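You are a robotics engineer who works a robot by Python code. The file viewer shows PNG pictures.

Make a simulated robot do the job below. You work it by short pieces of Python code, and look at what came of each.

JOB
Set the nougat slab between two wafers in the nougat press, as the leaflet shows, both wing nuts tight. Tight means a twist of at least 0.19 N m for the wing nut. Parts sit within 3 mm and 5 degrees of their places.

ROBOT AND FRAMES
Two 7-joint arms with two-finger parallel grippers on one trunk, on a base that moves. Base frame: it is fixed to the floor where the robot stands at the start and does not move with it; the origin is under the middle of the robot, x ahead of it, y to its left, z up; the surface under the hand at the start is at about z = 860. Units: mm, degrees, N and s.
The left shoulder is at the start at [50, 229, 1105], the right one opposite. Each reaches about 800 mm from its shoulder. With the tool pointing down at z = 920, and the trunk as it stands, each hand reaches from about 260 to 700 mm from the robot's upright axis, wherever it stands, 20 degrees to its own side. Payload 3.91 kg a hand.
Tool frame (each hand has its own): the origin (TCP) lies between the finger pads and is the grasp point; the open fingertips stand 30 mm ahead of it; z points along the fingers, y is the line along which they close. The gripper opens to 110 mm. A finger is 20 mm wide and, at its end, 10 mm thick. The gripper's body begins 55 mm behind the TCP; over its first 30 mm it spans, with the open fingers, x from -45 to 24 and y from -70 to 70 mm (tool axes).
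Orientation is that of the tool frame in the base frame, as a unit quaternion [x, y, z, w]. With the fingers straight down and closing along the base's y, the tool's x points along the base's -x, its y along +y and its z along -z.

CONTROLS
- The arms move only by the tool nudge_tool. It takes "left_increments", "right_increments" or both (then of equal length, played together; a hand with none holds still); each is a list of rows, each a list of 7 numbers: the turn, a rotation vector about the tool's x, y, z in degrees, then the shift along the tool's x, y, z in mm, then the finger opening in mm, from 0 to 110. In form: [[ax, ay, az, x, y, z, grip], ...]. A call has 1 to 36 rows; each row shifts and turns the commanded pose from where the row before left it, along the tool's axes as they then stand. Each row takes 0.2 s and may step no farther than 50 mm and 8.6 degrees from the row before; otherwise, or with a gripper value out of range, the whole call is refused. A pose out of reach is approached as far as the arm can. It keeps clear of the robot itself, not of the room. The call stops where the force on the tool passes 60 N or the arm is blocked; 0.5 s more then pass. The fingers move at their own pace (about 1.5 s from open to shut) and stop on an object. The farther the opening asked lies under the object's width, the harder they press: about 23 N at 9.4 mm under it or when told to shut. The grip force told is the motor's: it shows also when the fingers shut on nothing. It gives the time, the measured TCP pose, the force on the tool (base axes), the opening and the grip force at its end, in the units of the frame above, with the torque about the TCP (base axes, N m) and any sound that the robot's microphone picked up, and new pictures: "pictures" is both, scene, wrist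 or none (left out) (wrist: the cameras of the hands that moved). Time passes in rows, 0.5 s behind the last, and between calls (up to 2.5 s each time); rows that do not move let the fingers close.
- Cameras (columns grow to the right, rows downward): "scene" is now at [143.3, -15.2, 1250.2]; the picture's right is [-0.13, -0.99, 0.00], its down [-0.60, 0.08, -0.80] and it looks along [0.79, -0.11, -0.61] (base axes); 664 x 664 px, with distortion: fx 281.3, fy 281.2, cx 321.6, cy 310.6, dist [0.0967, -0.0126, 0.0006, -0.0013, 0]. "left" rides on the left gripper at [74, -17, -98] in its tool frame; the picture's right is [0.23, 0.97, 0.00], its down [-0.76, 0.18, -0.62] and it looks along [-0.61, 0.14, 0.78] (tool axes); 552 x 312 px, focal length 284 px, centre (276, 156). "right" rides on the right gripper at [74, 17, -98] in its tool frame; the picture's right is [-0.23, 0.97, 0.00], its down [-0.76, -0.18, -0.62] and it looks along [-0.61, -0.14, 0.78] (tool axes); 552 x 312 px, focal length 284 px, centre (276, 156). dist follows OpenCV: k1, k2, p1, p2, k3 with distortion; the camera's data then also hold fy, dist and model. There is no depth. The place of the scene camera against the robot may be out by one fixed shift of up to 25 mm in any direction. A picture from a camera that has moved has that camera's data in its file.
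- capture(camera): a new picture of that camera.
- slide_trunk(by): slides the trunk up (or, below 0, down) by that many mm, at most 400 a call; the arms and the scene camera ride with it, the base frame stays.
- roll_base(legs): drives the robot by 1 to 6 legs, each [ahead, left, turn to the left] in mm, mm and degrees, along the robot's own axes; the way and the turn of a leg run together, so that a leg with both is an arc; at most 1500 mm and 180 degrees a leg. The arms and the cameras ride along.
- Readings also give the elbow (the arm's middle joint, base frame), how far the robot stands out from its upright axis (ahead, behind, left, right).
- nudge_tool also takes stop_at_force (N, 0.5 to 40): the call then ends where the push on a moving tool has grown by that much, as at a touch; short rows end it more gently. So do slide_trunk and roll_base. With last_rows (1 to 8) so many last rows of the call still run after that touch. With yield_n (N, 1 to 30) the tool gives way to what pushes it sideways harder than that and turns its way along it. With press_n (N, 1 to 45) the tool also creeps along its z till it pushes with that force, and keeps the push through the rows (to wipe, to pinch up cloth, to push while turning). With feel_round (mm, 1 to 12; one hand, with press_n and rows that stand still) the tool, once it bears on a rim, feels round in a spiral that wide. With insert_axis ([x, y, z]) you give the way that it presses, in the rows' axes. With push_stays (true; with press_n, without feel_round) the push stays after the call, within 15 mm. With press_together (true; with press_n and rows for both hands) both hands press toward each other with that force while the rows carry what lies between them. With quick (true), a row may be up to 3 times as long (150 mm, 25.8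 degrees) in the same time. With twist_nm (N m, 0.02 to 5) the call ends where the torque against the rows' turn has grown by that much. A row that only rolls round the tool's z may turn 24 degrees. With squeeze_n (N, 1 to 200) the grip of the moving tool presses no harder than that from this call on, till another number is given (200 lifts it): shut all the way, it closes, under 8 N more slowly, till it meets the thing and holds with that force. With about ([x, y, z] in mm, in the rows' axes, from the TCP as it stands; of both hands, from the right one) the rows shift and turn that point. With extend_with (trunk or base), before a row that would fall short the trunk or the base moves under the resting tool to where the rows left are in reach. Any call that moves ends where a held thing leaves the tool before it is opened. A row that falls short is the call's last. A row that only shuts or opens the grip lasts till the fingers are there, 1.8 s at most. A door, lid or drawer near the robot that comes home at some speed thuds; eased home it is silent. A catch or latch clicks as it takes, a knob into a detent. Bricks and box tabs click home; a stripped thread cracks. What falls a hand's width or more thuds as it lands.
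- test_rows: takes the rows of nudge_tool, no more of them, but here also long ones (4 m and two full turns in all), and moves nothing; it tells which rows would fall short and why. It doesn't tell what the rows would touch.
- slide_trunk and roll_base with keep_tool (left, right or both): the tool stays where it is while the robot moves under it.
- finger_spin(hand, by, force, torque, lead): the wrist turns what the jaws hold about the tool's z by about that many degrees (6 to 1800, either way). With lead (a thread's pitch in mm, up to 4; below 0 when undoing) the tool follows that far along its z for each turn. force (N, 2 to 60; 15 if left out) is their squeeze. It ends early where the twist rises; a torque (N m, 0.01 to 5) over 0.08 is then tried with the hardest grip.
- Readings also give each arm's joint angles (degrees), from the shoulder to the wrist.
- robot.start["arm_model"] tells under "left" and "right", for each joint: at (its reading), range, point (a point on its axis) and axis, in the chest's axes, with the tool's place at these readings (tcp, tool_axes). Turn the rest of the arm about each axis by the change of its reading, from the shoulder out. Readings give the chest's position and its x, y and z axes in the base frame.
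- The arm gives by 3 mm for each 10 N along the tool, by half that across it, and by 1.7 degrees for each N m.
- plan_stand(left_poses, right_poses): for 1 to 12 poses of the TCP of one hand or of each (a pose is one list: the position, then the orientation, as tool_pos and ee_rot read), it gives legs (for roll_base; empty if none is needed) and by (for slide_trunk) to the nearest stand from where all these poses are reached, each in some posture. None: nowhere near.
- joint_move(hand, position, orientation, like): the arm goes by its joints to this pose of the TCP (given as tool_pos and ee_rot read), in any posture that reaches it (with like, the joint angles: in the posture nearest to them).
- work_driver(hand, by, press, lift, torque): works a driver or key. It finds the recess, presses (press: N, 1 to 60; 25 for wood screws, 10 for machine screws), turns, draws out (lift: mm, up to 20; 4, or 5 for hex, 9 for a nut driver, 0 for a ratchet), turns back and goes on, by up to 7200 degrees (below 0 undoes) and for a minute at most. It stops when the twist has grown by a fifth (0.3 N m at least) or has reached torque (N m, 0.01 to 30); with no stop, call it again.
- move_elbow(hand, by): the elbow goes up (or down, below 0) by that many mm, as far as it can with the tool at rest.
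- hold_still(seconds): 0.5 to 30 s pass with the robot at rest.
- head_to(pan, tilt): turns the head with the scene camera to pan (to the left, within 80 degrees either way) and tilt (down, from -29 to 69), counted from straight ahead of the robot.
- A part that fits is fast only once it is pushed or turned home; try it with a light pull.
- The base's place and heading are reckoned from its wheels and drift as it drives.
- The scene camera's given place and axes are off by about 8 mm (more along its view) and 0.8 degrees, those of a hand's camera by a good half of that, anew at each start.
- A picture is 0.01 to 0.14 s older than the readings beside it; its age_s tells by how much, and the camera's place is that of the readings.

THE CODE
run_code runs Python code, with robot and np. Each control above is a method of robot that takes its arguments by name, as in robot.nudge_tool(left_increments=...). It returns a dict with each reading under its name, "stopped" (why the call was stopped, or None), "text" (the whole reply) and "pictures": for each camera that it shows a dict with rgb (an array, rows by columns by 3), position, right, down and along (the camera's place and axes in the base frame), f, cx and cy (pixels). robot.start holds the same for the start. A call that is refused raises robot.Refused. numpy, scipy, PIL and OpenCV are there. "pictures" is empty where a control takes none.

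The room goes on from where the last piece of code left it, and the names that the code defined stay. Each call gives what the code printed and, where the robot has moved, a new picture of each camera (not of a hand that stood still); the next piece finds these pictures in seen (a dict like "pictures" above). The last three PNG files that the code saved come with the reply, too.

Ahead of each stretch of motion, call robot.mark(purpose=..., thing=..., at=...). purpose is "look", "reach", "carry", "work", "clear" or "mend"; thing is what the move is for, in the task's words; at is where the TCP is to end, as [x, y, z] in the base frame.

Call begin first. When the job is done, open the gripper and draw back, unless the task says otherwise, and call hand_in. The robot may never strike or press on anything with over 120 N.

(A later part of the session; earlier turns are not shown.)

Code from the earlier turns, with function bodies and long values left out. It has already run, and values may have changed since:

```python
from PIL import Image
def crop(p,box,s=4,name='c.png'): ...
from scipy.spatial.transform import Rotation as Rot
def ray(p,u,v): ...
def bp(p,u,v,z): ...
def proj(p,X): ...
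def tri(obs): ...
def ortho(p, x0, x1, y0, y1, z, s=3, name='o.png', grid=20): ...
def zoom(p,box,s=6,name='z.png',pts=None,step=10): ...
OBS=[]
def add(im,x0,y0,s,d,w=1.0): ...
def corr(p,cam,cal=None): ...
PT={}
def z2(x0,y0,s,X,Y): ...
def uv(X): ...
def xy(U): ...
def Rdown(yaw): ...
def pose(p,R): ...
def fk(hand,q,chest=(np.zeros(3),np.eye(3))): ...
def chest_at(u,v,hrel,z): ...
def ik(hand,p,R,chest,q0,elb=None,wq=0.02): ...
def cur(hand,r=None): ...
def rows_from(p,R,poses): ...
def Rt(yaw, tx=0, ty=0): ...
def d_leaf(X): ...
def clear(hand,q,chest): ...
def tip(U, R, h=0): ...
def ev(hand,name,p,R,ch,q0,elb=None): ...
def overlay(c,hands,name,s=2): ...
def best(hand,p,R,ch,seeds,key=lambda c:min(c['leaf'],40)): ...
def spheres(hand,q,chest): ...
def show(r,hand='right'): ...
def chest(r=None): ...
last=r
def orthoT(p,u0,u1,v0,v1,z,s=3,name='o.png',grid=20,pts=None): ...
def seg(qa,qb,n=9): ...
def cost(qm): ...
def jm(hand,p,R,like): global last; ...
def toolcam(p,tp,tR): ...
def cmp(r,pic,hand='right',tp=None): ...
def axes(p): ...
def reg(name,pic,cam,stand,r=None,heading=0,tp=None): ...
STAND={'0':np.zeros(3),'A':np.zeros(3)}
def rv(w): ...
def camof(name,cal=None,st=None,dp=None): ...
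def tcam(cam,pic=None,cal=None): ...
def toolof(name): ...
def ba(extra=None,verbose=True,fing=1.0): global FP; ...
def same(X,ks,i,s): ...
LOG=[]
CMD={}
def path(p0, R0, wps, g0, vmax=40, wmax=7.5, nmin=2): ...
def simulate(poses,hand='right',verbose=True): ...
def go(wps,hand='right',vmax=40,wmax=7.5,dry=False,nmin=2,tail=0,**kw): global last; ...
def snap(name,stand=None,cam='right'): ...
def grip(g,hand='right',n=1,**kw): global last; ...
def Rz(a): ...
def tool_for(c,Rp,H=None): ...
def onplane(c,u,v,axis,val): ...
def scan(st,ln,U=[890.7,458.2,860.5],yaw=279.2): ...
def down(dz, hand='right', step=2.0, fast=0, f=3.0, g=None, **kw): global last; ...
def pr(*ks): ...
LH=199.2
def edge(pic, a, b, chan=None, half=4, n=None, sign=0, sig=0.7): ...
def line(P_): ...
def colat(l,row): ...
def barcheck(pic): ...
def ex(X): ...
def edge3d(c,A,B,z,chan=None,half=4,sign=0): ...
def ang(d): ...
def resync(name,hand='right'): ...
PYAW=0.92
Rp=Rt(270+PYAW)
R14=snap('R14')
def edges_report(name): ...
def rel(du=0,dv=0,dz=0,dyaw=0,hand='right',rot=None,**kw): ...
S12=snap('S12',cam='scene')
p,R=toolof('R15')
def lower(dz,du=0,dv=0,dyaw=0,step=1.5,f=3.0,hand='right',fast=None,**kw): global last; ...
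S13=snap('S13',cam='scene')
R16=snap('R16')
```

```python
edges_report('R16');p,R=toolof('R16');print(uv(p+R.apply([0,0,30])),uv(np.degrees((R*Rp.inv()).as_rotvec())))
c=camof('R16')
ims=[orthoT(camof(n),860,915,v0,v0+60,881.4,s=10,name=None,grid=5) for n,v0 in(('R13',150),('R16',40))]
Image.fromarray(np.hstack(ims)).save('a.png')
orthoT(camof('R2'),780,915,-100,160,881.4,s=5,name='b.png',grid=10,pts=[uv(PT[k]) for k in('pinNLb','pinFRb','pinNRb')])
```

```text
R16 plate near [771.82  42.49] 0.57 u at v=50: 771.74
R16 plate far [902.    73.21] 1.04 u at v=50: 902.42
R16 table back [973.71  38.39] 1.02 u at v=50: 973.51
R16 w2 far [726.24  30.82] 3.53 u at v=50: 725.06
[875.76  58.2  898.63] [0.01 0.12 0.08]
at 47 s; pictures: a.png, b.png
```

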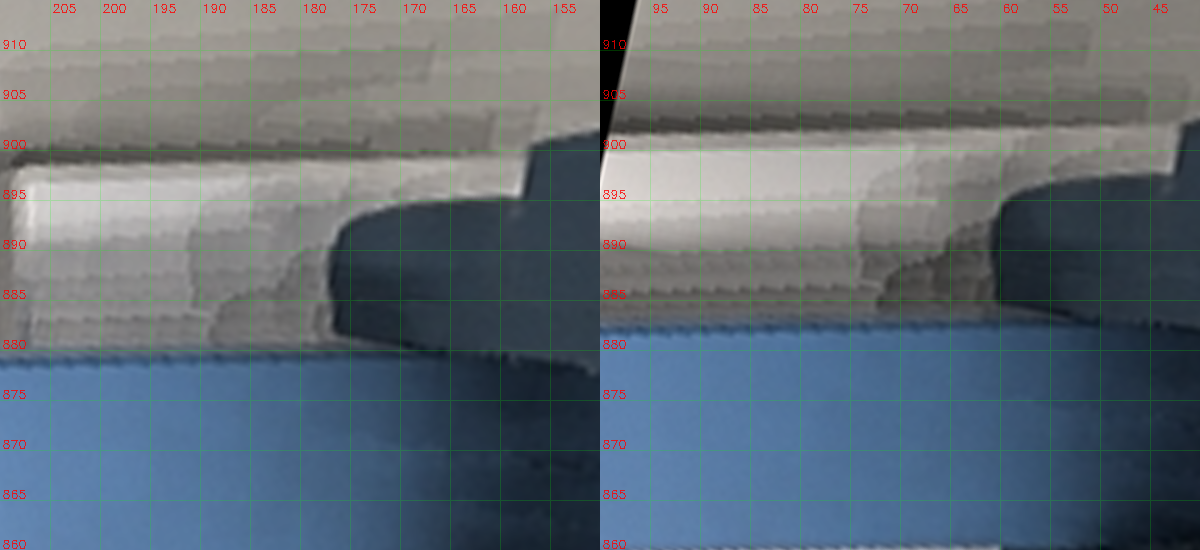

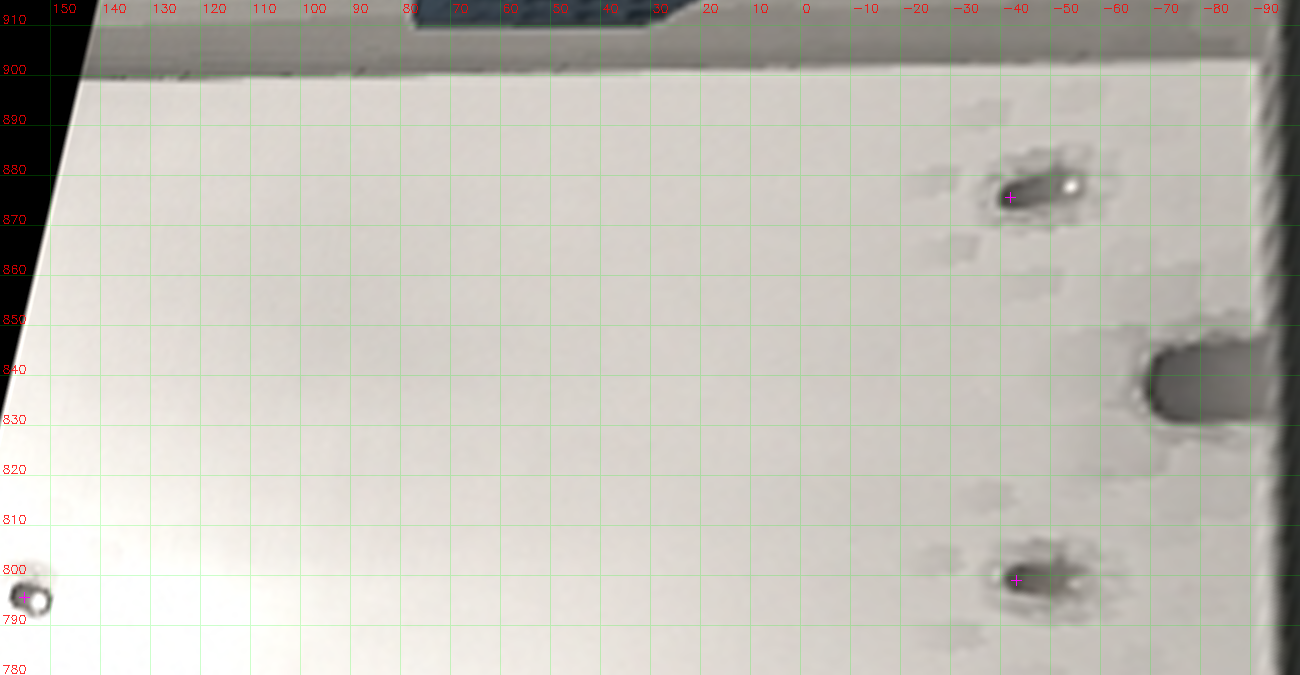

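```python
def feel(press=8,w=2,hand='right',n=3,**kw):
    global last
    g=CMD[hand][2]
    r=robot.nudge_tool(**{hand+'_increments':[[0,0,0,0,0,0,float(g)]]*n},press_n=press,feel_round=w,**kw);last=r;show(r,hand)
    CMD[hand]=(*cur(hand),g);LOG.append((r,CMD[hand]));return r
robot.mark(purpose="work", thing="long frame bar onto the far pins", at=[float(a) for a in xy([873.8,57.3,912.9])])
r=feel(8,2)
S14=snap('S14',cam='scene');R17=snap('R17');barcheck(R17)
zoom(S14,(335,285,455,325),12,'a.png',pts=proj(camof('S6'),[PT[k] for k in('pinFLt','pinFRt','pinFLb','pinFRb')]))
```

```text
stopped: None | t 65.4 | tcp uv [874.69  58.33 914.  ] tip [874.69  58.33 884.  ] open 17.2 grip 23.1 F [-1.4, -2.7, 7.9] T [0.07, 0.09, 0.34]
  q [49.5, 86.7, -63.8, 83.8, -90.6, 75.6, -49.5] elbow uv [ 642. -118. 1177.] chest [ 209.  212. 1195.]
  >> right joints allow a turn about the tool's z of: [220.0, -120.0]
  >> the right tool went since the first touch: [-0.5, -1.1, -0.4]
[np.float64(214.75), np.float64(241.75), np.float64(263.08), np.float64(282.5), np.float64(270.39)]
at 65 s; pictures: scene, right, a.png
```

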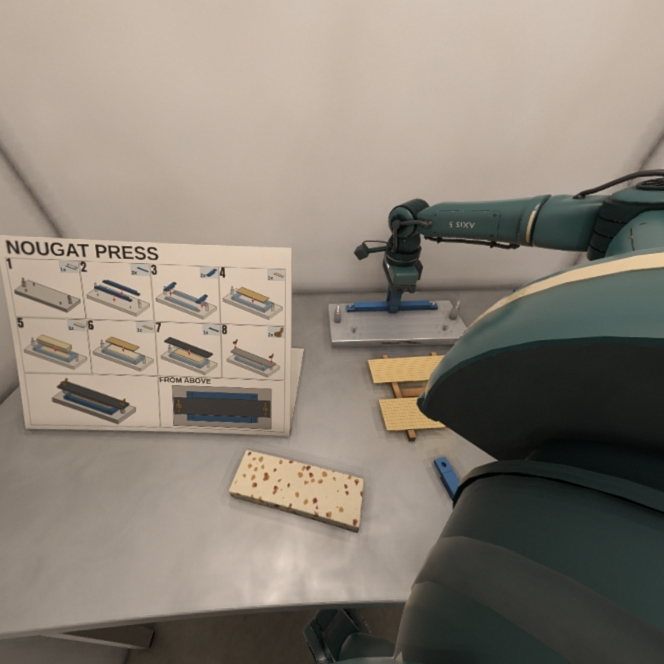

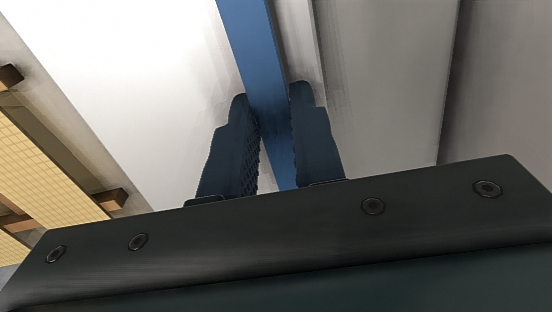

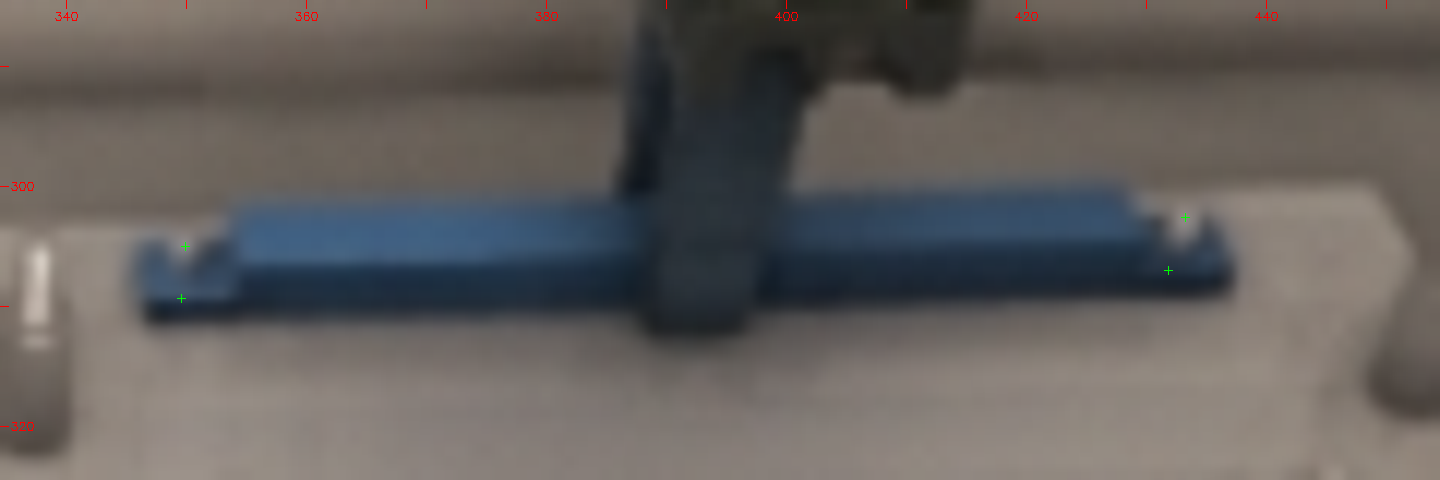

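```python
c=camof('S0');l1n=bp(c,*z2(360,230,6,275,854),866.5)
tn=[uv(bp(c,*z2(360,230,6,*a),874)) for a in((240,808),(304,808))];tf=[uv(bp(camof('S2'),*z2(210,0,4,*a),874)) for a in((763,368),(808,366))]
print(uv(l1n),tn,tf)
dn=np.mean(tf,0)-np.mean(tn,0);y1=np.degrees(np.arctan2(dn[1],dn[0]));L1C=uv(l1n)+99.3*dn/np.linalg.norm(dn);print(y1,L1C)
b0=uv([*last['robot x, y, heading'][:2],0]);print(b0)
B=b0+[5,-25,0]
hov=np.array([L1C[0],L1C[1],935]);pre=b0+Rot.from_rotvec([0,0,np.radians(29)]).apply(hov-B);print(pre)
Rpre=Rt(360+y1+29)
robot.mark(purpose="clear", thing="long frame bar", at=[float(a) for a in xy([874,57,960])])
r=grip(40)
p0=CMD['right'][0]
W=[(p0+xy([-4,0,45]),CMD['right'][1],40),(tip([780,85,965],Rt(320)),Rt(320),45),(tip(pre,Rpre),Rpre,50)]
go(W,dry=True)
```

```text
[ 469.56 -121.44  866.5 ] [array([ 479.26, -112.73,  874.  ]), array([ 479.82, -130.35,  874.  ])] [array([ 660.18, -113.56,  874.  ]), array([ 660.79, -132.5 ,  874.  ])]
-0.472022601089269 [ 568.86 -122.26  866.5 ]
[206.32 209.4    0.  ]
[667.7  114.53 935.  ]
stopped: None | t 66.6 | tcp uv [876.35  57.36 913.  ] tip [876.26  57.36 883.  ] open 40.6 grip 0.0 F [0.2, -0.1, 0.6] T [0.02, 0.01, 0.02]
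  q [49.4, 86.8, -63.8, 83.9, -90.5, 75.6, -49.6] elbow uv [ 642. -118. 1177.] chest [ 210.  211. 1194.]
  >> right joints allow a turn about the tool's z of: [220.0, -120.0]
sim: n 19 err 0.0 end q [  51.  104.  -65.  136.  -94.   75. -130.] {'leaf': 83, 'back': 25, 'rw': 184, 'lw': 585, 'tab': 33}
every row is in reach
at 67 s; pictures: scene, right
```

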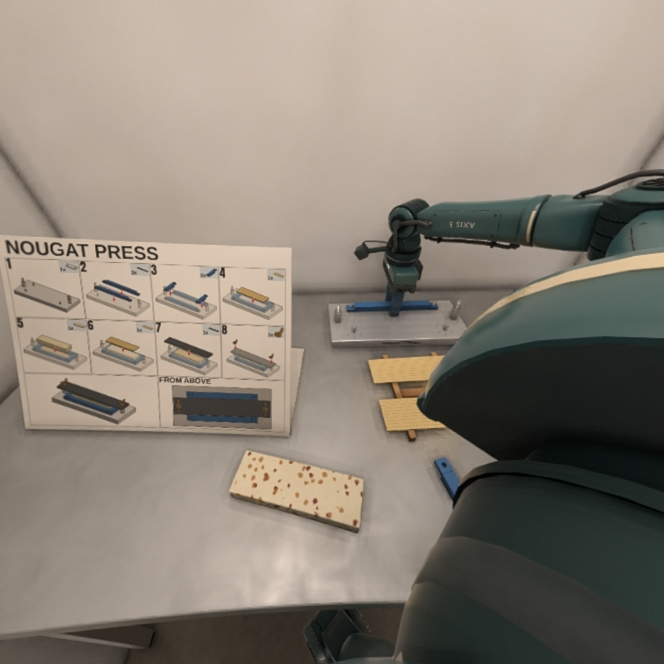

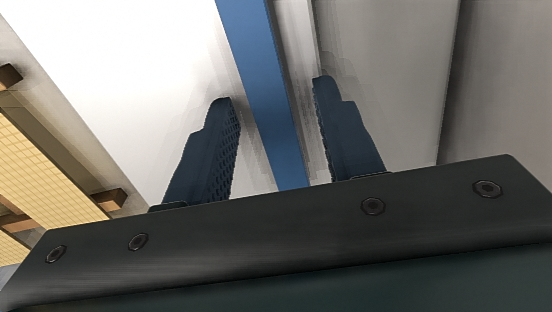

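```python
R18=snap('R18')
b0=np.array([208,210.5,0.])
pre=b0+Rot.from_rotvec([0,0,np.radians(29)]).apply(hov-b0)
robot.mark(purpose="reach", thing="second long frame bar", at=[float(a) for a in xy([L1C[0],L1C[1],891])])
W=[(p0+xy([-4,0,45]),CMD['right'][1],40),(tip([780,85,965],Rt(320)),Rt(320),50),(tip(pre,Rpre),Rpre,60)]
r=go(W,vmax=40,wmax=8)
R19=snap('R19')
e=uv(r['right_elbow']);e2=b0+Rot.from_rotvec([0,0,np.radians(-29)]).apply(e-b0);print('elbow after turn',e2)
if e2[1]>-320:
    r=robot.roll_base(legs=[[0,0,-29]]);last=r;show(r);print(r['robot x, y, heading'],r['stands out'])
    STAND['B']=np.zeros(3)
    R20=snap('R20','B');S15=snap('S15','B','scene');CMD['right']=(*toolof('R20'),60.)
```

```text
stopped: None | t 70.7 | tcp uv [686.12  94.15 961.4 ] tip [685.97  93.85 931.4 ] open 59.5 grip 0.0 F [0.4, -0.3, -0.3] T [0.02, -0.03, -0.03]
  q [51.6, 105.7, -67.8, 131.6, -92.7, 72.9, -135.5] elbow uv [ 582. -170. 1242.] chest [ 209.  210. 1197.]
  >> right joints allow a turn about the tool's z of: [300.0, -30.0]
  meas-cmd uv [ 1.18 -0.26 -3.6 ] rot [-0.58  0.29 -0.58]
elbow after turn [ 351.06 -303.39 1241.8 ]
stopped: None | t 72.4 | tcp uv [ 565.94 -127.35  960.  ] tip [ 565.7  -127.42  930.  ] open 59.5 grip 0.1 F [-0.5, -0.8, -0.3] T [0.02, 0.01, 0.01]
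  q [51.6, 105.7, -67.8, 131.6, -92.6, 72.7, -135.4] elbow uv [ 341. -302. 1243.] chest [ 209.  210. 1197.]
[239.0, 175.7, 5.9] [459.0, 295.0, 377.0, 596.0]
at 72 s; pictures: scene, right, left
```

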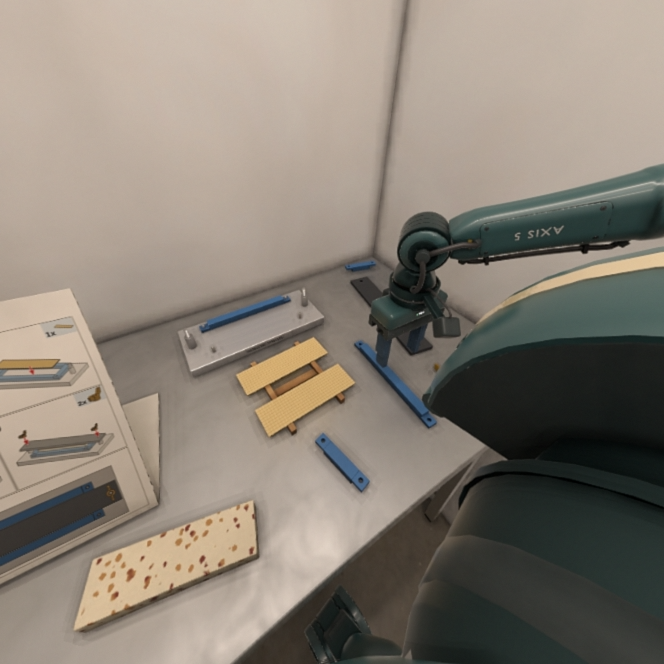

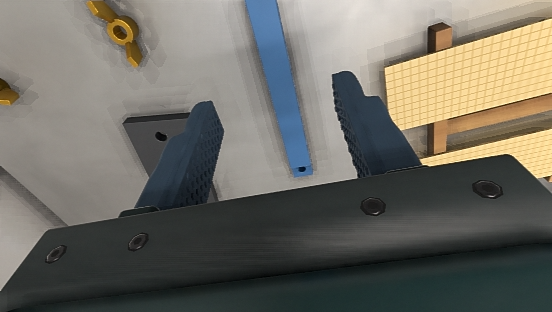

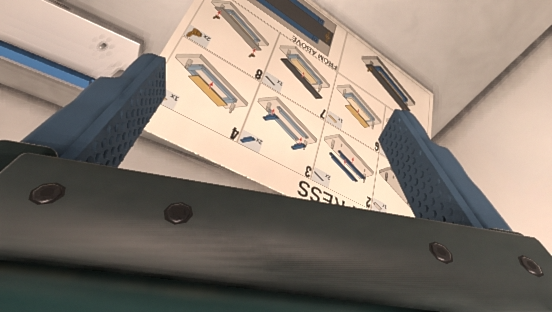

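```python
zoom(R20,(240,0,552,200),5,'a.png')
zoom(S15,(165,250,450,500),5,'b.png')
zoom(R19,(0,0,552,220),3,'c.png')
```

```text
at 72 s; pictures: a.png, b.png, c.png
```

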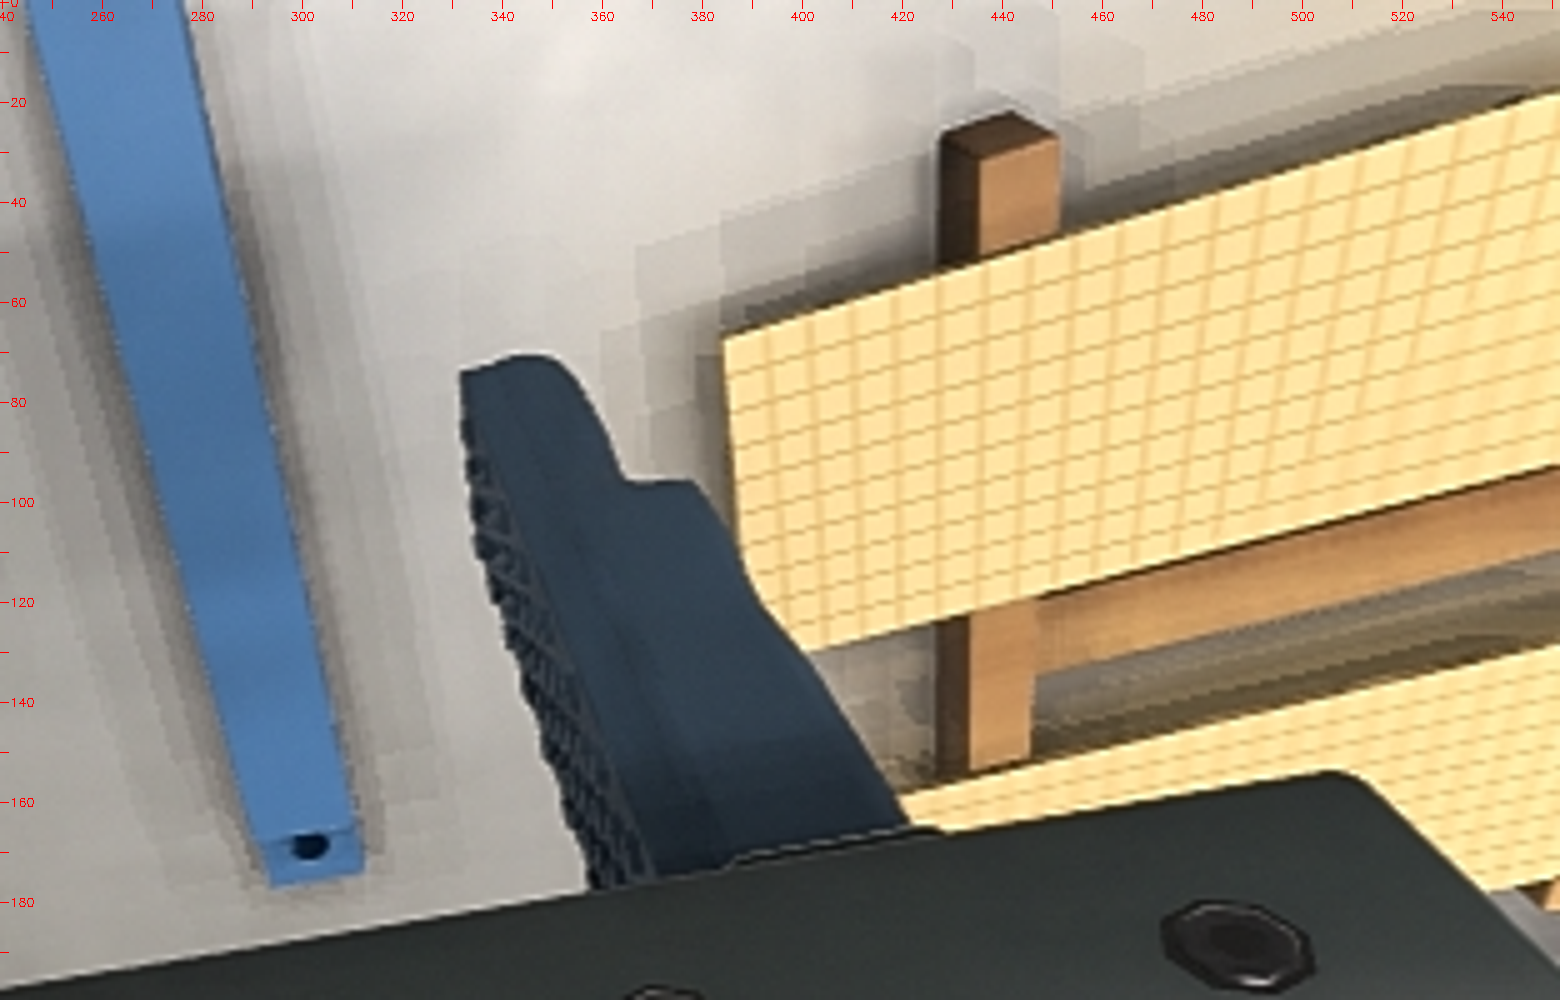

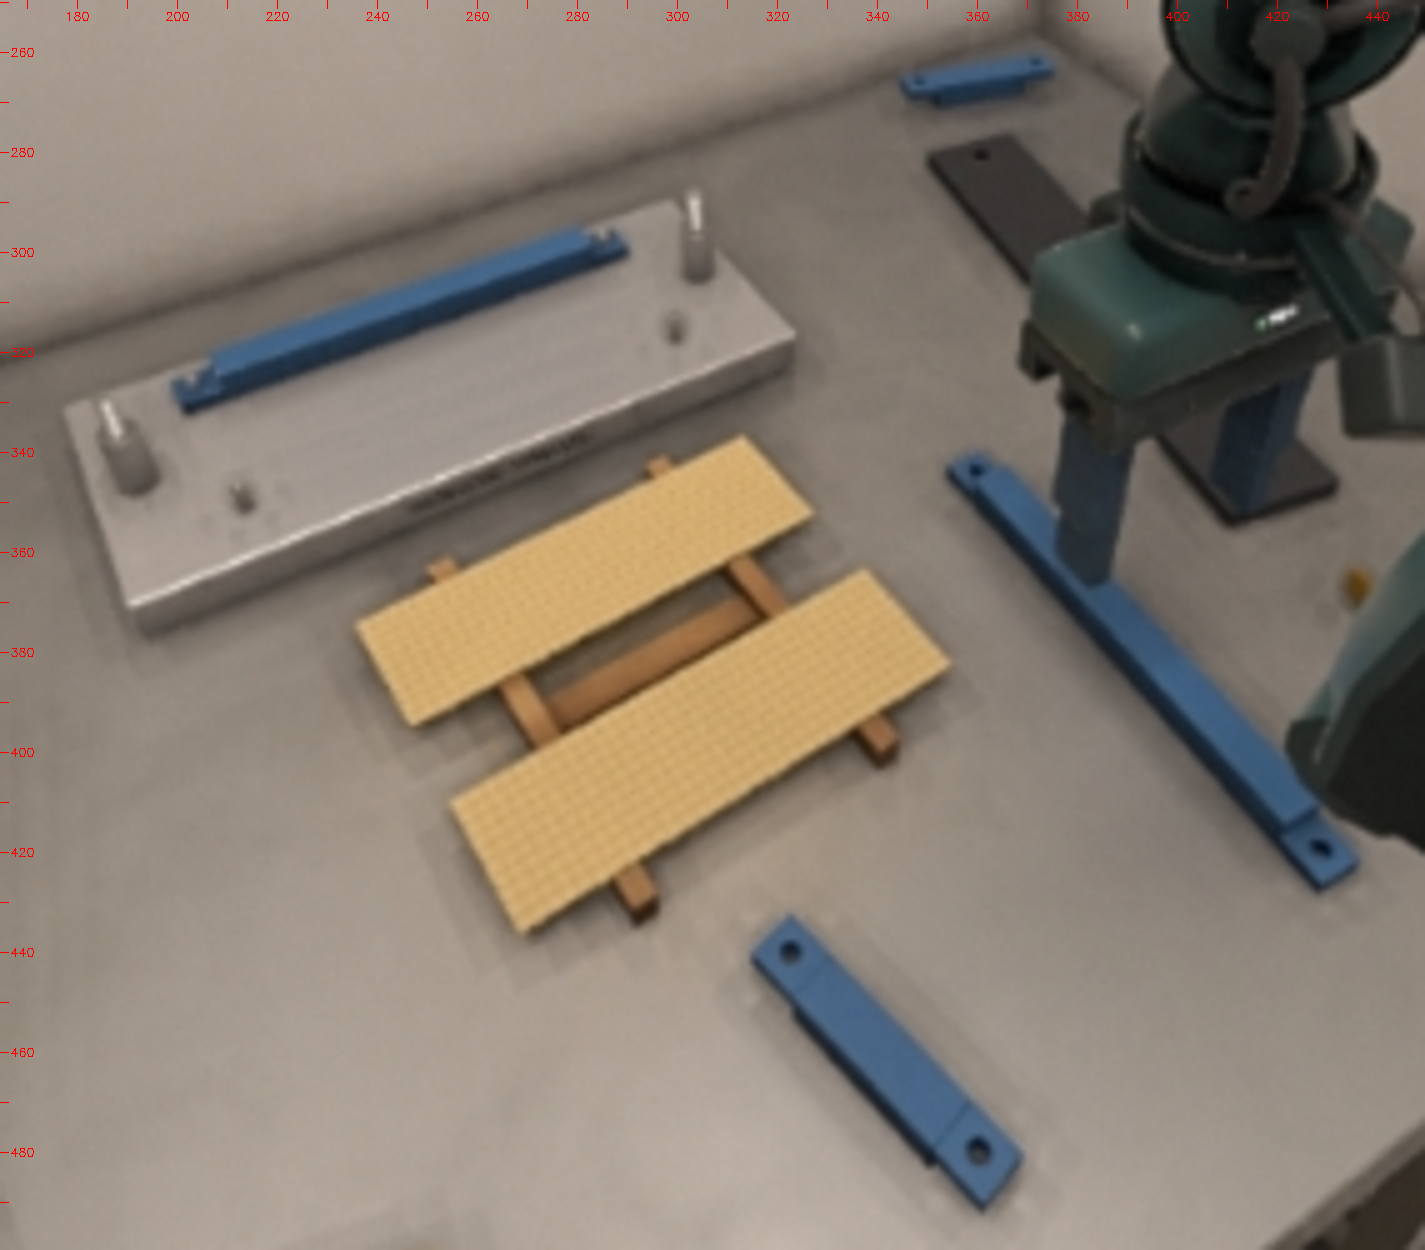

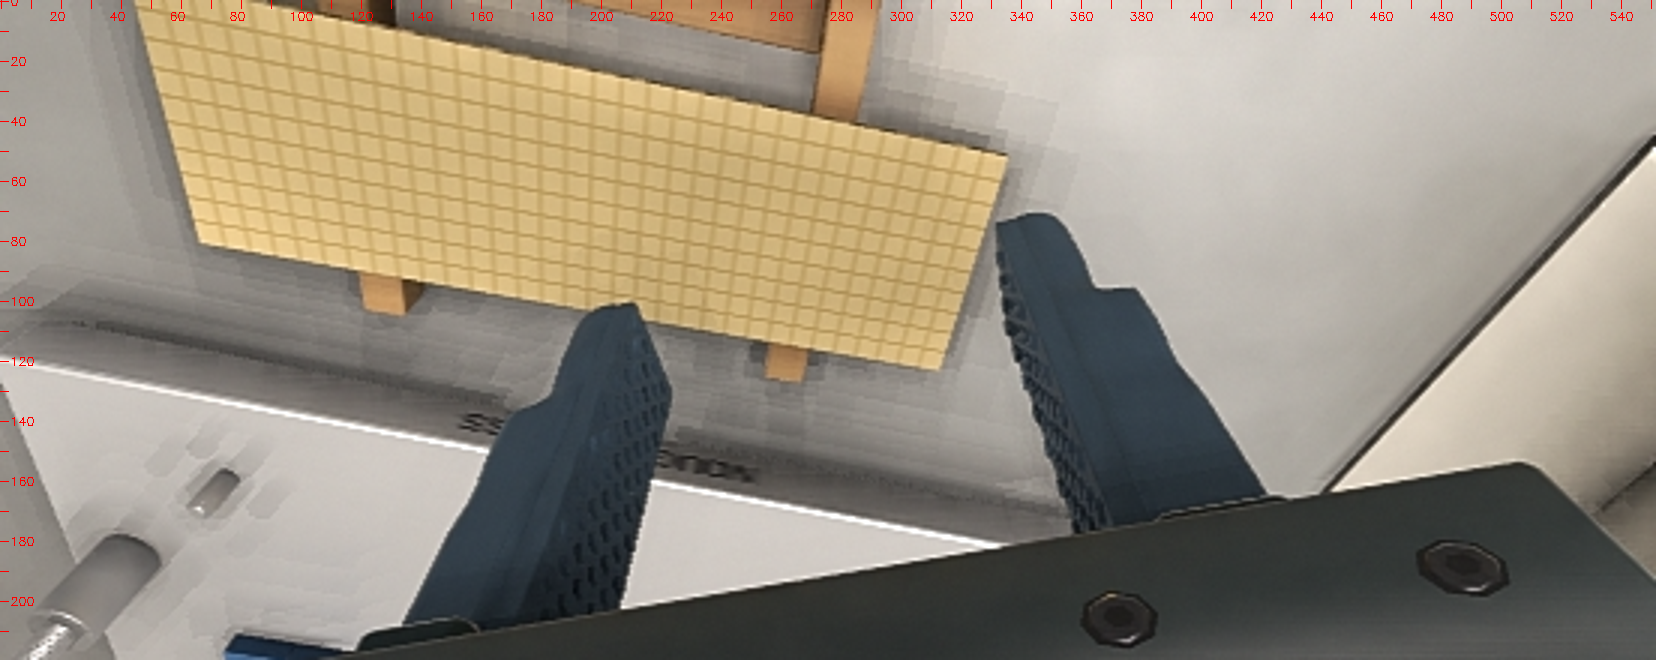

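```python
add('R20',240,0,5,dict(w1NR=(722,339),l1f=(309,845),l1fa=(270,888),l1fb=(366,873)),1.2)
add('R19',0,0,3,dict(w2NL=(1008,156),w2FL=(939,371),w2FR=(198,243)),1.0)
add('R19',0,0,3,dict(pinNRt=(198,510)),0.6)
add('S15',165,250,5,dict(w2FL=(355,626),w2NL=(412,726),w2FR=(743,434),w2NR=(815,514),w1FL=(449,803),w1NL=(522,936),w1FR=(864,568),w1NR=(952,663),sb1f=(790,951),sb1n=(979,1150),l1f=(975,469),l1n=(1321,848),lidf=(981,154),sb2L=(917,80),sb2R=(1036,63)))
add('S15',165,250,5,dict(pNL=(130,606),pNR=(797,333),pFL=(62,410),pFR=(673,199),stL=(105,401),stR=(694,191),pinNLb=(246,504),pinNRb=(675,337),pinFLt=(193,376),pinFRt=(602,232)),0.4)
add('S0',360,230,6,dict(l1n=(275,854),sb2L=(408,101),sb2R=(580,118)))
CURST='B';STAND['A']=np.zeros(3)
for k,z in(('l1f',866.5),('l1fa',866.5),('l1fb',866.5),('l1n',866.5),('sb2L',874),('sb2R',874)):
    o=[o for o in OBS if o[1]==k][0];PT[k]=bp(camof(o[0]),o[2],o[3],z)
ex2=ex
def ex(X):
    r=ex2(X)+same(X,['l1f','l1fa','l1fb','l1n','bH'],2,.1)+same(X,['sb2L','sb2R','sb1f'],2,.1)
    L=np.linalg.norm(X['pinFLt']-X['pinFRt']);Wd=np.linalg.norm(X['pinFLt']-X['pinNLt'])
    r+=[(np.linalg.norm(X['l1f']-X['l1n'])-L)/.1,(np.linalg.norm(X['sb1f']-X['sb1n'])-Wd)/.1,(np.linalg.norm(X['sb2L']-X['sb2R'])-Wd)/.1,(np.linalg.norm(X['lidf']-X['lidn'])-np.linalg.norm(X['stL']-X['stR']))/.1]
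    return r
ba(ex)
pr('pinFLt','pinFRt','pinNLt','pinNRt','pinNRb','stL','stR','postLt','w1NL','nNRb','sb1f','sb1n','l1f','l1n','l1fa','l1fb','sb2L','sb2R')
c=camof('R20');p,R=toolof('R20');print(uv(p+R.apply([0,0,30])))
for dv in(8.8,-8.8):
    A=uv(PT['l1n'])*.7+uv(PT['l1f'])*.3+[0,dv,7.3];B_=uv(PT['l1n'])*.1+uv(PT['l1f'])*.9+[0,dv,7.3]
    m,d=edge3d(c,A,B_,874,[1,0,-1]);print(m,np.degrees(np.arctan(d[1]/d[0])))
```

```text
cost 82.2 {'scene': array([ -1.17,  -1.78,   3.96,  -0.08,  -0.23,   0.44,   1.58,  -1.19, -13.62]), 'left': array([-2.38,  2.97,  7.58, -0.36, -0.13, -0.07]), 'right': array([ 0.76,  5.63,  0.61, -0.16,  0.41,  0.04])} FP [ 9.57 56.02 30.21  0.16] {'0': array([2.8 , 1.22, 0.15]), 'A': array([-1.83, -5.05, -0.57]), 'B': array([0., 0., 0.])}
fing [ 0.07 -0.05  0.02 -0.09  0.18  0.08 -0.2   0.27]
L0 rms 0.21 dp [ 0.22 -0.08 -0.01 -0.   -0.01  0.  ] []
R0 rms 0.23 dp [-0.22 -0.13  0.05 -0.01  0.01  0.01] []
R1 rms 0.36 dp [-0.04 -0.38 -0.08 -0.03  0.01 -0.  ] [('stL', array([-0.5,  0.9]))]
R13 rms 0.27 dp [-0.25  0.51 -0.11 -0.02  0.01  0.01] []
R19 rms 0.15 dp [-0.2   0.01 -1.    0.02  0.01 -0.  ] []
R2 rms 0.26 dp [ 0.19  0.04  0.58 -0.02 -0.01  0.01] []
R20 rms 0.03 dp [-0.06  0.03 -0.03 -0.   -0.    0.01] []
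R3 rms 0.02 dp [ 0.21  0.01  0.02  0.   -0.    0.  ] []
R6 rms 0.15 dp [-0.09  0.4  -0.24  0.01  0.01 -0.01] []
R7 rms 0.21 dp [-0.35 -0.06  0.36 -0.01 -0.   -0.  ] []
R8 rms 0.26 dp [ 0.46 -0.33  0.24  0.   -0.    0.01] []
S0 rms 0.22 dp [-0.69  0.45 -0.01 -0.03  0.    0.02] []
S1 rms 0.31 dp [ 0.22 -0.02 -0.76 -0.   -0.02  0.01] []
S15 rms 0.29 dp [ 0.21 -0.05  0.35  0.05  0.   -0.  ] [('pinNLb', array([0. , 0.9]))]
S2 rms 0.3 dp [ 0.48  0.42  0.26  0.03 -0.04  0.01] [('pNL', array([-0.6, -1.3]))]
S6 rms 0.36 dp [ 0.27 -0.79  0.01 -0.01  0.02 -0.06] [('stL', array([ 0.1, -1.1])), ('pinNLb', array([-0.2,  0.9]))]
pinFLt [872.03 150.01 895.62]; pinFRt [873.85 -48.43 895.61]; pinNLt [795.78 149.3  895.63]; pinNRt [797.61 -49.13 895.61]; pinNRb [797.61 -49.13 881.93]; stL [833.62 182.64 930.65]; stR [836.   -81.76 930.6 ]; postLt [833.61 182.65 909.82]; w1NL [575.58 120.91 874.89]; nNRb [455.26 183.88 859.76]; sb1f [526.18  50.53 874.49]; sb1n [452.    32.89 874.47]; l1f [ 666.71 -129.26  866.62]; l1n [ 468.33 -123.72  866.62]; l1fa [ 675.14 -138.52  866.62]; l1fb [ 676.1  -120.53  866.62]; sb2L [ 939.09 -287.91  874.48]; sb2R [ 916.79 -360.83  874.48]; 
[ 565.06 -127.03  930.28]
[ 580.8  -117.45] -1.6957838037744823
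[ 580.43 -135.48] -1.7020089301378638
at 72 s; pictures: none, as the robot has not moved
```

```python
resync('R20')
L1C=uv(PT['l1f']+PT['l1n'])/2;L1C[1]+=0.3;Rv=Rt(360-1.67)
robot.mark(purpose="reach", thing="second long frame bar", at=[float(a) for a in xy([L1C[0],L1C[1],891])])
r=go([(tip([L1C[0],L1C[1],868],Rv),Rv,36)],vmax=22)
R21=snap('R21');p,R=toolof('R21');t_=uv(p+R.apply([0,0,30]));print(t_,uv(np.degrees((R*Rv.inv()).as_rotvec())))
r=lower(t_[2]-861.0,du=float(np.clip(L1C[0]-t_[0],-3,3)),step=1.6,f=4)
```

```text
stopped: None | t 73.9 | tcp uv [ 566.42 -125.15  901.2 ] tip [ 566.49 -125.27  871.2 ] open 36.5 grip 0.2 F [0.5, 0.0, -0.3] T [0.01, 0.02, 0.01]
  q [46.0, 101.3, -73.3, 128.9, -101.4, 64.4, -132.6] elbow uv [ 366. -304. 1221.] chest [ 209.  211. 1191.]
  >> right joints allow a turn about the tool's z of: [300.0, -40.0]
  meas-cmd uv [-1.1   1.03  3.2 ] rot [-0.22 -0.13  0.07]
[ 566.4  -124.53  870.63] [-0.14 -0.14 -0.  ]
stopped: None | t 75.5 | tcp uv [ 567.54 -127.21  889.2 ] tip [ 567.66 -127.32  859.2 ] open 36.3 grip 0.0 F [0.9, -2.3, 1.6] T [0.05, -0.04, -0.04]
  q [45.1, 100.2, -74.1, 127.9, -102.8, 63.1, -132.2] elbow uv [ 367. -303. 1219.] chest [ 209.  211. 1191.]
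  >> right joints allow a turn about the tool's z of: [300.0, -40.0]
at 75 s; pictures: scene, right
```

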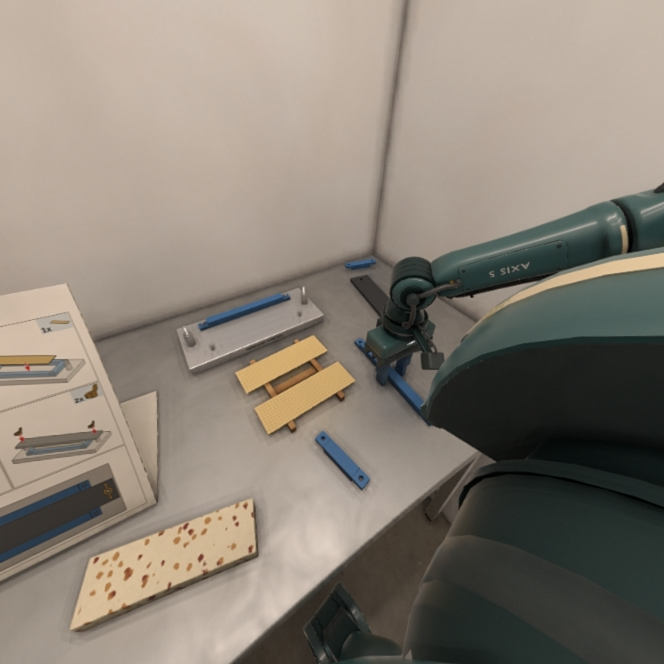

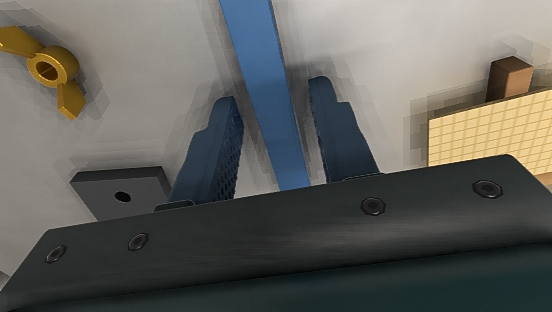

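```python
r=rel(0,0,1.7,nmin=1,tail=1)
r=grip(0)
R22=snap('R22');barcheck(R22)
Image.fromarray(np.hstack([zoom(R22,(415,45,545,175),6,None),zoom(R22,(55,130,185,260),6,None)])).save('a.png')
zoom(R20,(60,0,200,160),6,'b.png')
```

```text
stopped: None | t 75.9 | tcp uv [ 567.23 -127.16  889.2 ] tip [ 567.29 -127.21  859.2 ] open 36.1 grip 0.1 F [0.3, -0.2, 0.4] T [-0.01, 0.03, 0.03]
  q [45.1, 100.2, -74.1, 127.9, -102.6, 63.2, -132.3] elbow uv [ 367. -303. 1219.] chest [ 209.  211. 1191.]
  >> right joints allow a turn about the tool's z of: [300.0, -40.0]
  meas-cmd uv [-1.42 -0.97 -0.87] rot [-0.11 -0.12  0.07]
stopped: None | t 76.7 | tcp uv [ 567.31 -127.04  889.2 ] tip [ 567.37 -127.1   859.2 ] open 17.2 grip 23.4 F [0.1, -0.4, -0.4] T [0.01, 0.01, -0.03]
  q [45.1, 100.2, -74.1, 127.9, -102.6, 63.2, -132.3] elbow uv [ 367. -303. 1219.] chest [ 209.  211. 1191.]
  >> right joints allow a turn about the tool's z of: [300.0, -40.0]
[np.float64(215.74), np.float64(241.49), np.float64(268.76), np.float64(286.31), np.float64(269.78)]
at 77 s; pictures: scene, right, a.png, b.png
```

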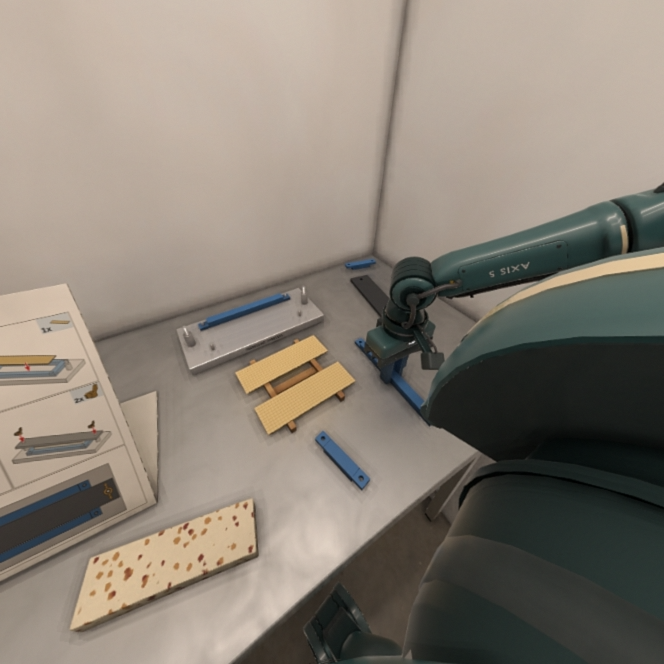

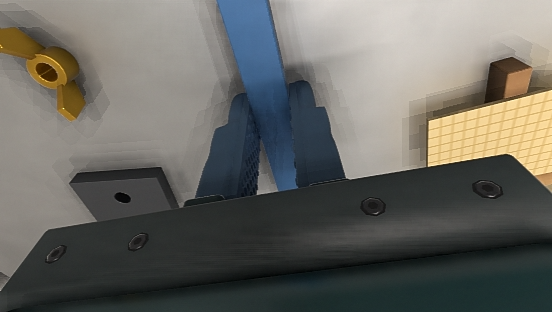

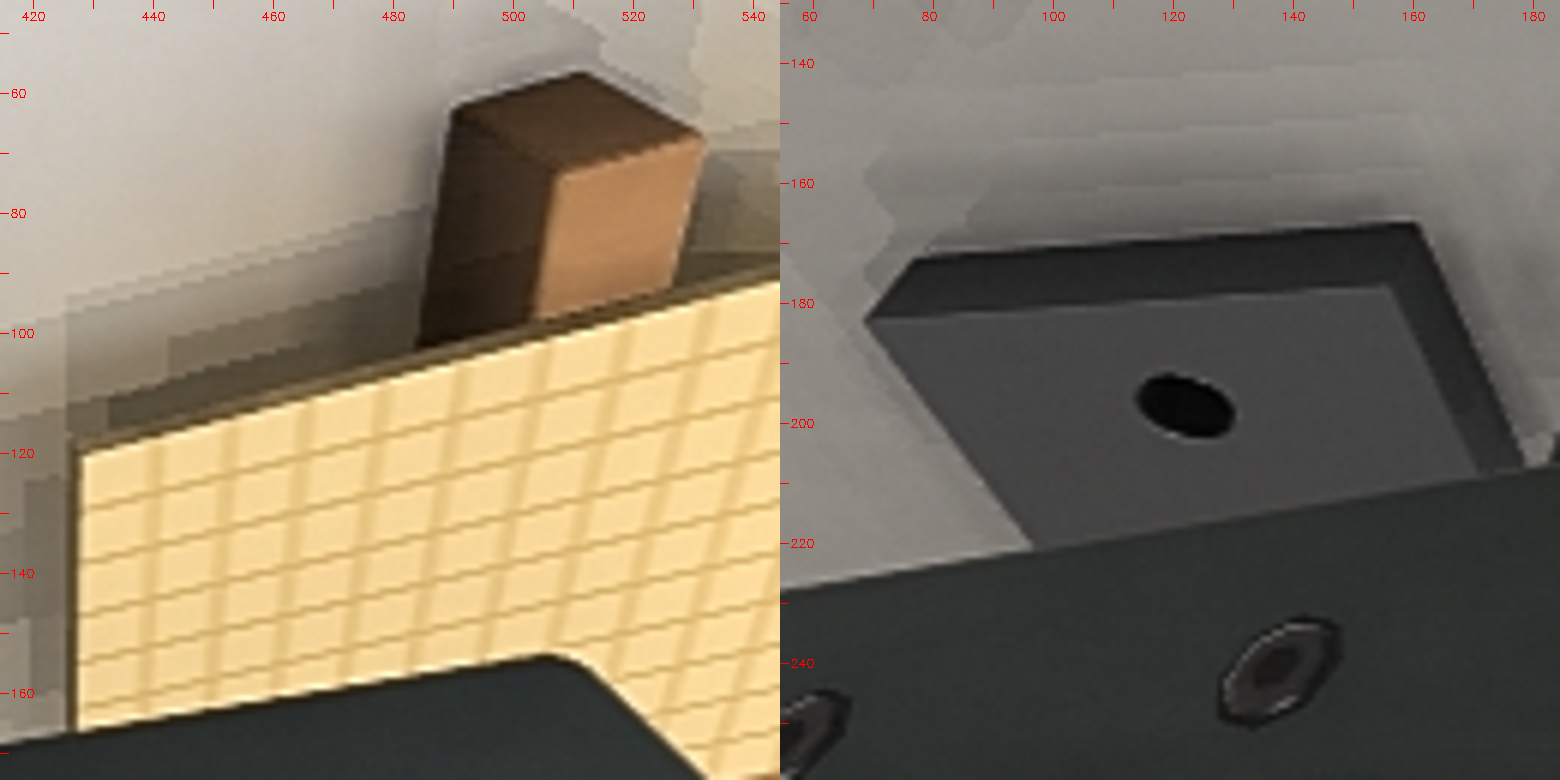

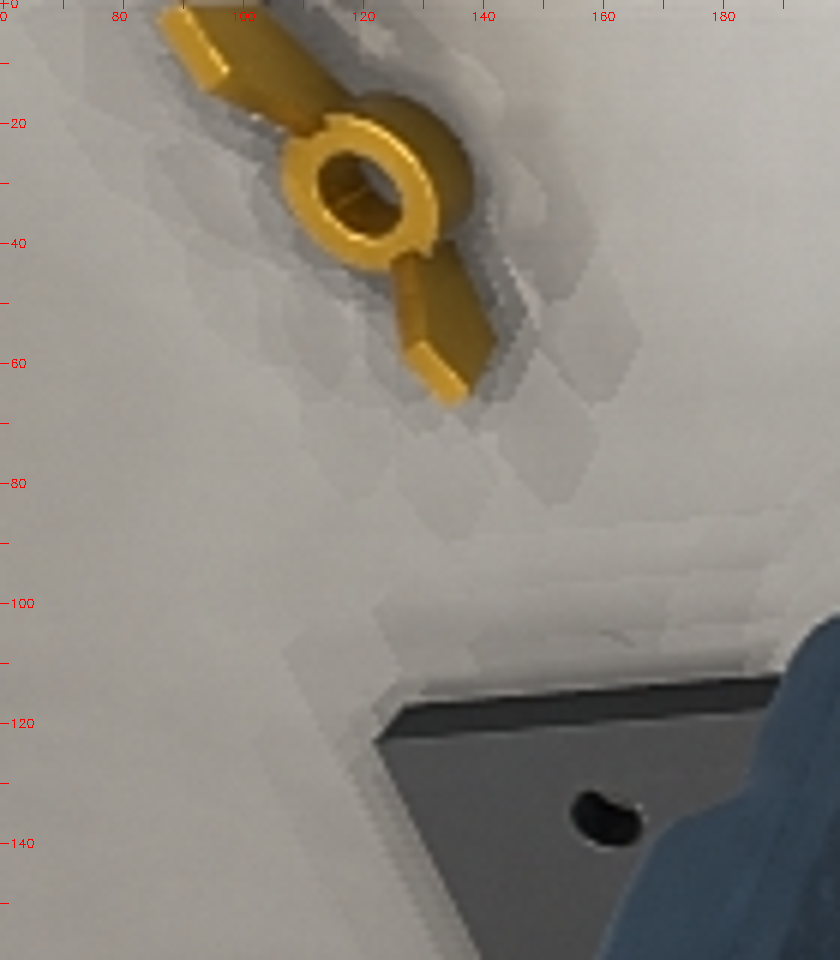

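```python
add('R22',415,45,6,dict(w1NR=(81,459),rkA=(557,175),rkB=(704,134),rkC=(453,106),rkD=(584,69)),1.0)
add('R22',55,130,6,dict(lidn=(406,405),lidNR=(84,320),lidNL=(609,286),lidNRb=(135,258)),1.0)
add('R20',240,0,5,dict(rkA=(980,159),rkB=(1061,135),rkC=(941,132),rkD=(1011,109)),1.0)
add('R20',60,0,6,dict(lidn=(607,818),lidNR=(373,742),lidNRb=(405,706),nut1=(361,192)),1.0)
for k,z in(('rkA',872),('rkB',872),('rkC',860),('rkD',860),('lidNRb',860)):
    o=[o for o in OBS if o[1]==k][0];PT[k]=bp(camof(o[0]),o[2],o[3],z)
ex3=ex
def ex(X): return ex3(X)+same(X,['rkC','rkD','lidNRb','nNRb'],2,.3)+same(X,['rkA','rkB'],2,.1)+list((X['lidNR']-X['lidNRb'])[:2]/.1)
ba(ex)
pr('pinFLt','pinFRt','pinNLt','pinNRt','pinNRb','stL','stR','postLt','w1NL','nNRb','rkA','rkC','sb1f','l1f','l1n','lidn','lidf','nut1')
p,R=toolof('R22');t_=uv(p+R.apply([0,0,30]));print(t_)
cen=(PT['l1f']+PT['l1n'])/2;print('bar centre in tool',R.inv().apply(cen-p))
tc=tcam('right');l1,l2,l3=barcheck(R22)
print([onplane(tc,colat(l,row),row,2,15.3)[:2] for l,row in((l1,0),(l1,80),(l3,165))])
```

```text
cost 90.1 {'scene': array([ -1.33,  -1.69,   3.58,  -0.05,  -0.2 ,   0.48,   2.02,  -1.15, -13.79]), 'left': array([-2.55,  3.11,  7.46, -0.37, -0.15, -0.04]), 'right': array([ 0.78,  5.77,  0.19, -0.16,  0.41,  0.03])} FP [ 9.6  56.15 30.11  0.14] {'0': array([3.27, 1.65, 0.02]), 'A': array([-1.28, -4.91, -0.71]), 'B': array([0., 0., 0.])}
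fing [ 0.07 -0.09  0.02 -0.13  0.19  0.1  -0.2   0.28]
L0 rms 0.2 dp [ 0.22 -0.08 -0.   -0.   -0.01 -0.  ] []
R0 rms 0.24 dp [-0.2  -0.08 -0.06 -0.01  0.01 -0.01] []
R1 rms 0.36 dp [ 0.01 -0.3  -0.09 -0.02  0.01 -0.  ] [('stL', array([-0.4,  1. ]))]
R13 rms 0.27 dp [-0.27  0.47 -0.12 -0.02  0.01  0.01] []
R19 rms 0.16 dp [-0.13  0.05 -1.03  0.02  0.01 -0.01] []
R2 rms 0.26 dp [ 0.14 -0.03  0.58 -0.02 -0.01  0.  ] []
R20 rms 0.14 dp [ 0.2   0.36  0.19 -0.01  0.01  0.07] []
R22 rms 0.13 dp [-0.32 -0.42  0.06 -0.01  0.   -0.02] []
R3 rms 0.02 dp [ 0.19  0.06  0.02  0.   -0.    0.  ] []
R6 rms 0.15 dp [-0.08  0.44 -0.21  0.01  0.01 -0.01] []
R7 rms 0.21 dp [-0.36 -0.09  0.36 -0.01 -0.   -0.  ] []
R8 rms 0.26 dp [ 0.45 -0.34  0.24  0.   -0.    0.01] []
S0 rms 0.24 dp [-0.74  0.3  -0.05 -0.04  0.    0.04] [('lidNR', array([0.2, 0.9]))]
S1 rms 0.31 dp [ 0.22 -0.07 -0.61 -0.02 -0.02  0.02] [('lfc', array([-0.2,  0.9]))]
S15 rms 0.28 dp [ 0.45  0.26  0.39  0.07 -0.01 -0.05] [('pinNLb', array([0. , 0.9]))]
S2 rms 0.3 dp [ 0.43  0.47  0.05  0.04 -0.04  0.01] [('pNL', array([-0.6, -1.2]))]
S6 rms 0.36 dp [ 0.21 -1.06  0.1  -0.02  0.02 -0.05] [('stL', array([ 0.1, -1.1])), ('pinNLb', array([-0.3,  1. ]))]
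pinFLt [872.79 149.84 895.96]; pinFRt [874.13 -48.7  895.95]; pinNLt [796.53 149.33 895.97]; pinNRt [797.87 -49.22 895.95]; pinNRb [797.87 -49.22 882.27]; stL [834.46 182.58 930.99]; stR [836.19 -81.96 930.94]; postLt [834.45 182.59 910.15]; w1NL [576.21 121.47 875.28]; nNRb [456.33 184.85 859.63]; rkA [571.65 -22.36 872.35]; rkC [571.55 -22.18 859.42]; sb1f [526.65  51.24 874.84]; l1f [ 666.96 -128.78  866.94]; l1n [ 468.5  -122.83  866.93]; lidn [ 600.43 -233.14  868.92]; lidf [ 861.08 -278.4   868.89]; nut1 [ 520.13 -217.37  870.08]; 
[ 567.18 -126.59  859.46]
bar centre in tool [-0.55  0.8  22.52]
[np.float64(215.74), np.float64(241.49), np.float64(268.76), np.float64(286.31), np.float64(269.78)]
[array([54.32, -8.93]), array([22.62, -8.96]), array([-27.33,  -8.53])]
at 77 s; pictures: none, as the robot has not moved
```

```python
Lref=snap('Lref',cam='left');Sref=snap('Sref',cam='scene')
def press_frame():
    global PC,PYAW,PU,PV,LH,WH
    a=[uv(PT['pin%st'%k]) for k in('NL','NR','FR','FL')];PC=np.mean(a,0);d=a[0]+a[3]-a[1]-a[2];PV=d/np.linalg.norm(d);PU=np.array([PV[1],-PV[0],0]);PYAW=np.degrees(np.arctan2(-PV[0],PV[1]))
    LH=np.linalg.norm(d)/2;WH=np.linalg.norm(a[3]-a[0]);print('press',PC,PYAW,LH,WH)
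press_frame()
def PP(a,b,z): 
    X=PC+PU*a+PV*b;return np.array([X[0],X[1],z])
Rp=Rt(270+PYAW);T=PP(-WH/2,0.55,900.5)
robot.mark(purpose="carry", thing="long frame bar onto the near pins", at=[float(a) for a in tip(PP(-WH/2,0,882.3),Rp)])
p0=CMD['right'][0]
W=[(p0+[0,0,35],Rv,0),(tip([640,-60,940],Rt(320)),Rt(320),0),(tip([745,25,935],Rt(275)),Rt(275),0),(tip(T+[-4,-2,10],Rp),Rp,0),(tip(T,Rp),Rp,0)]
r=go(W,vmax=28,wmax=6,tail=2)
R23=snap('R23');barcheck(R23);S16=snap('S16',cam='scene');L2=snap('L2',cam='left')
p,R=toolof('R23');print(uv(p+R.apply([0,0,30])),'target',T,uv(np.degrees((R*Rp.inv()).as_rotvec())))
Image.fromarray(np.vstack([zoom(Sref,(170,280,330,375),8,None),zoom(S16,(170,280,330,375),8,None)])).save('a.png')
Image.fromarray(np.hstack([zoom(Lref,(0,0,150,110),5,None),zoom(L2,(0,0,150,110),5,None)])).save('b.png')
```

```text
press [835.33  50.31 895.96] 0.3879235078967422 198.54692933329287 76.26550551825936
stopped: None | t 81.2 | tcp uv [795.21  50.9  931.7 ] tip [795.3   50.91 901.7 ] open 17.2 grip 22.6 F [-1.1, -0.3, -0.9] T [-0.02, -0.01, -0.02]
  q [66.2, 45.8, -64.9, 81.5, -107.4, 94.7, -44.7] elbow uv [ 572. -147. 1101.] chest [ 210.  211. 1187.]
  >> right joints allow a turn about the tool's z of: [230.0, -120.0]
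  meas-cmd uv [-1.98  0.29  1.2 ] rot [ 0.01 -0.16 -0.  ]
[np.float64(216.14), np.float64(241.89), np.float64(266.78), np.float64(284.83), np.float64(269.55)]
[795.04  51.18 901.6 ] target [797.19  50.61 900.5 ] [ 0.02 -0.23 -0.04]
at 81 s; pictures: scene, right, a.png, b.png
```

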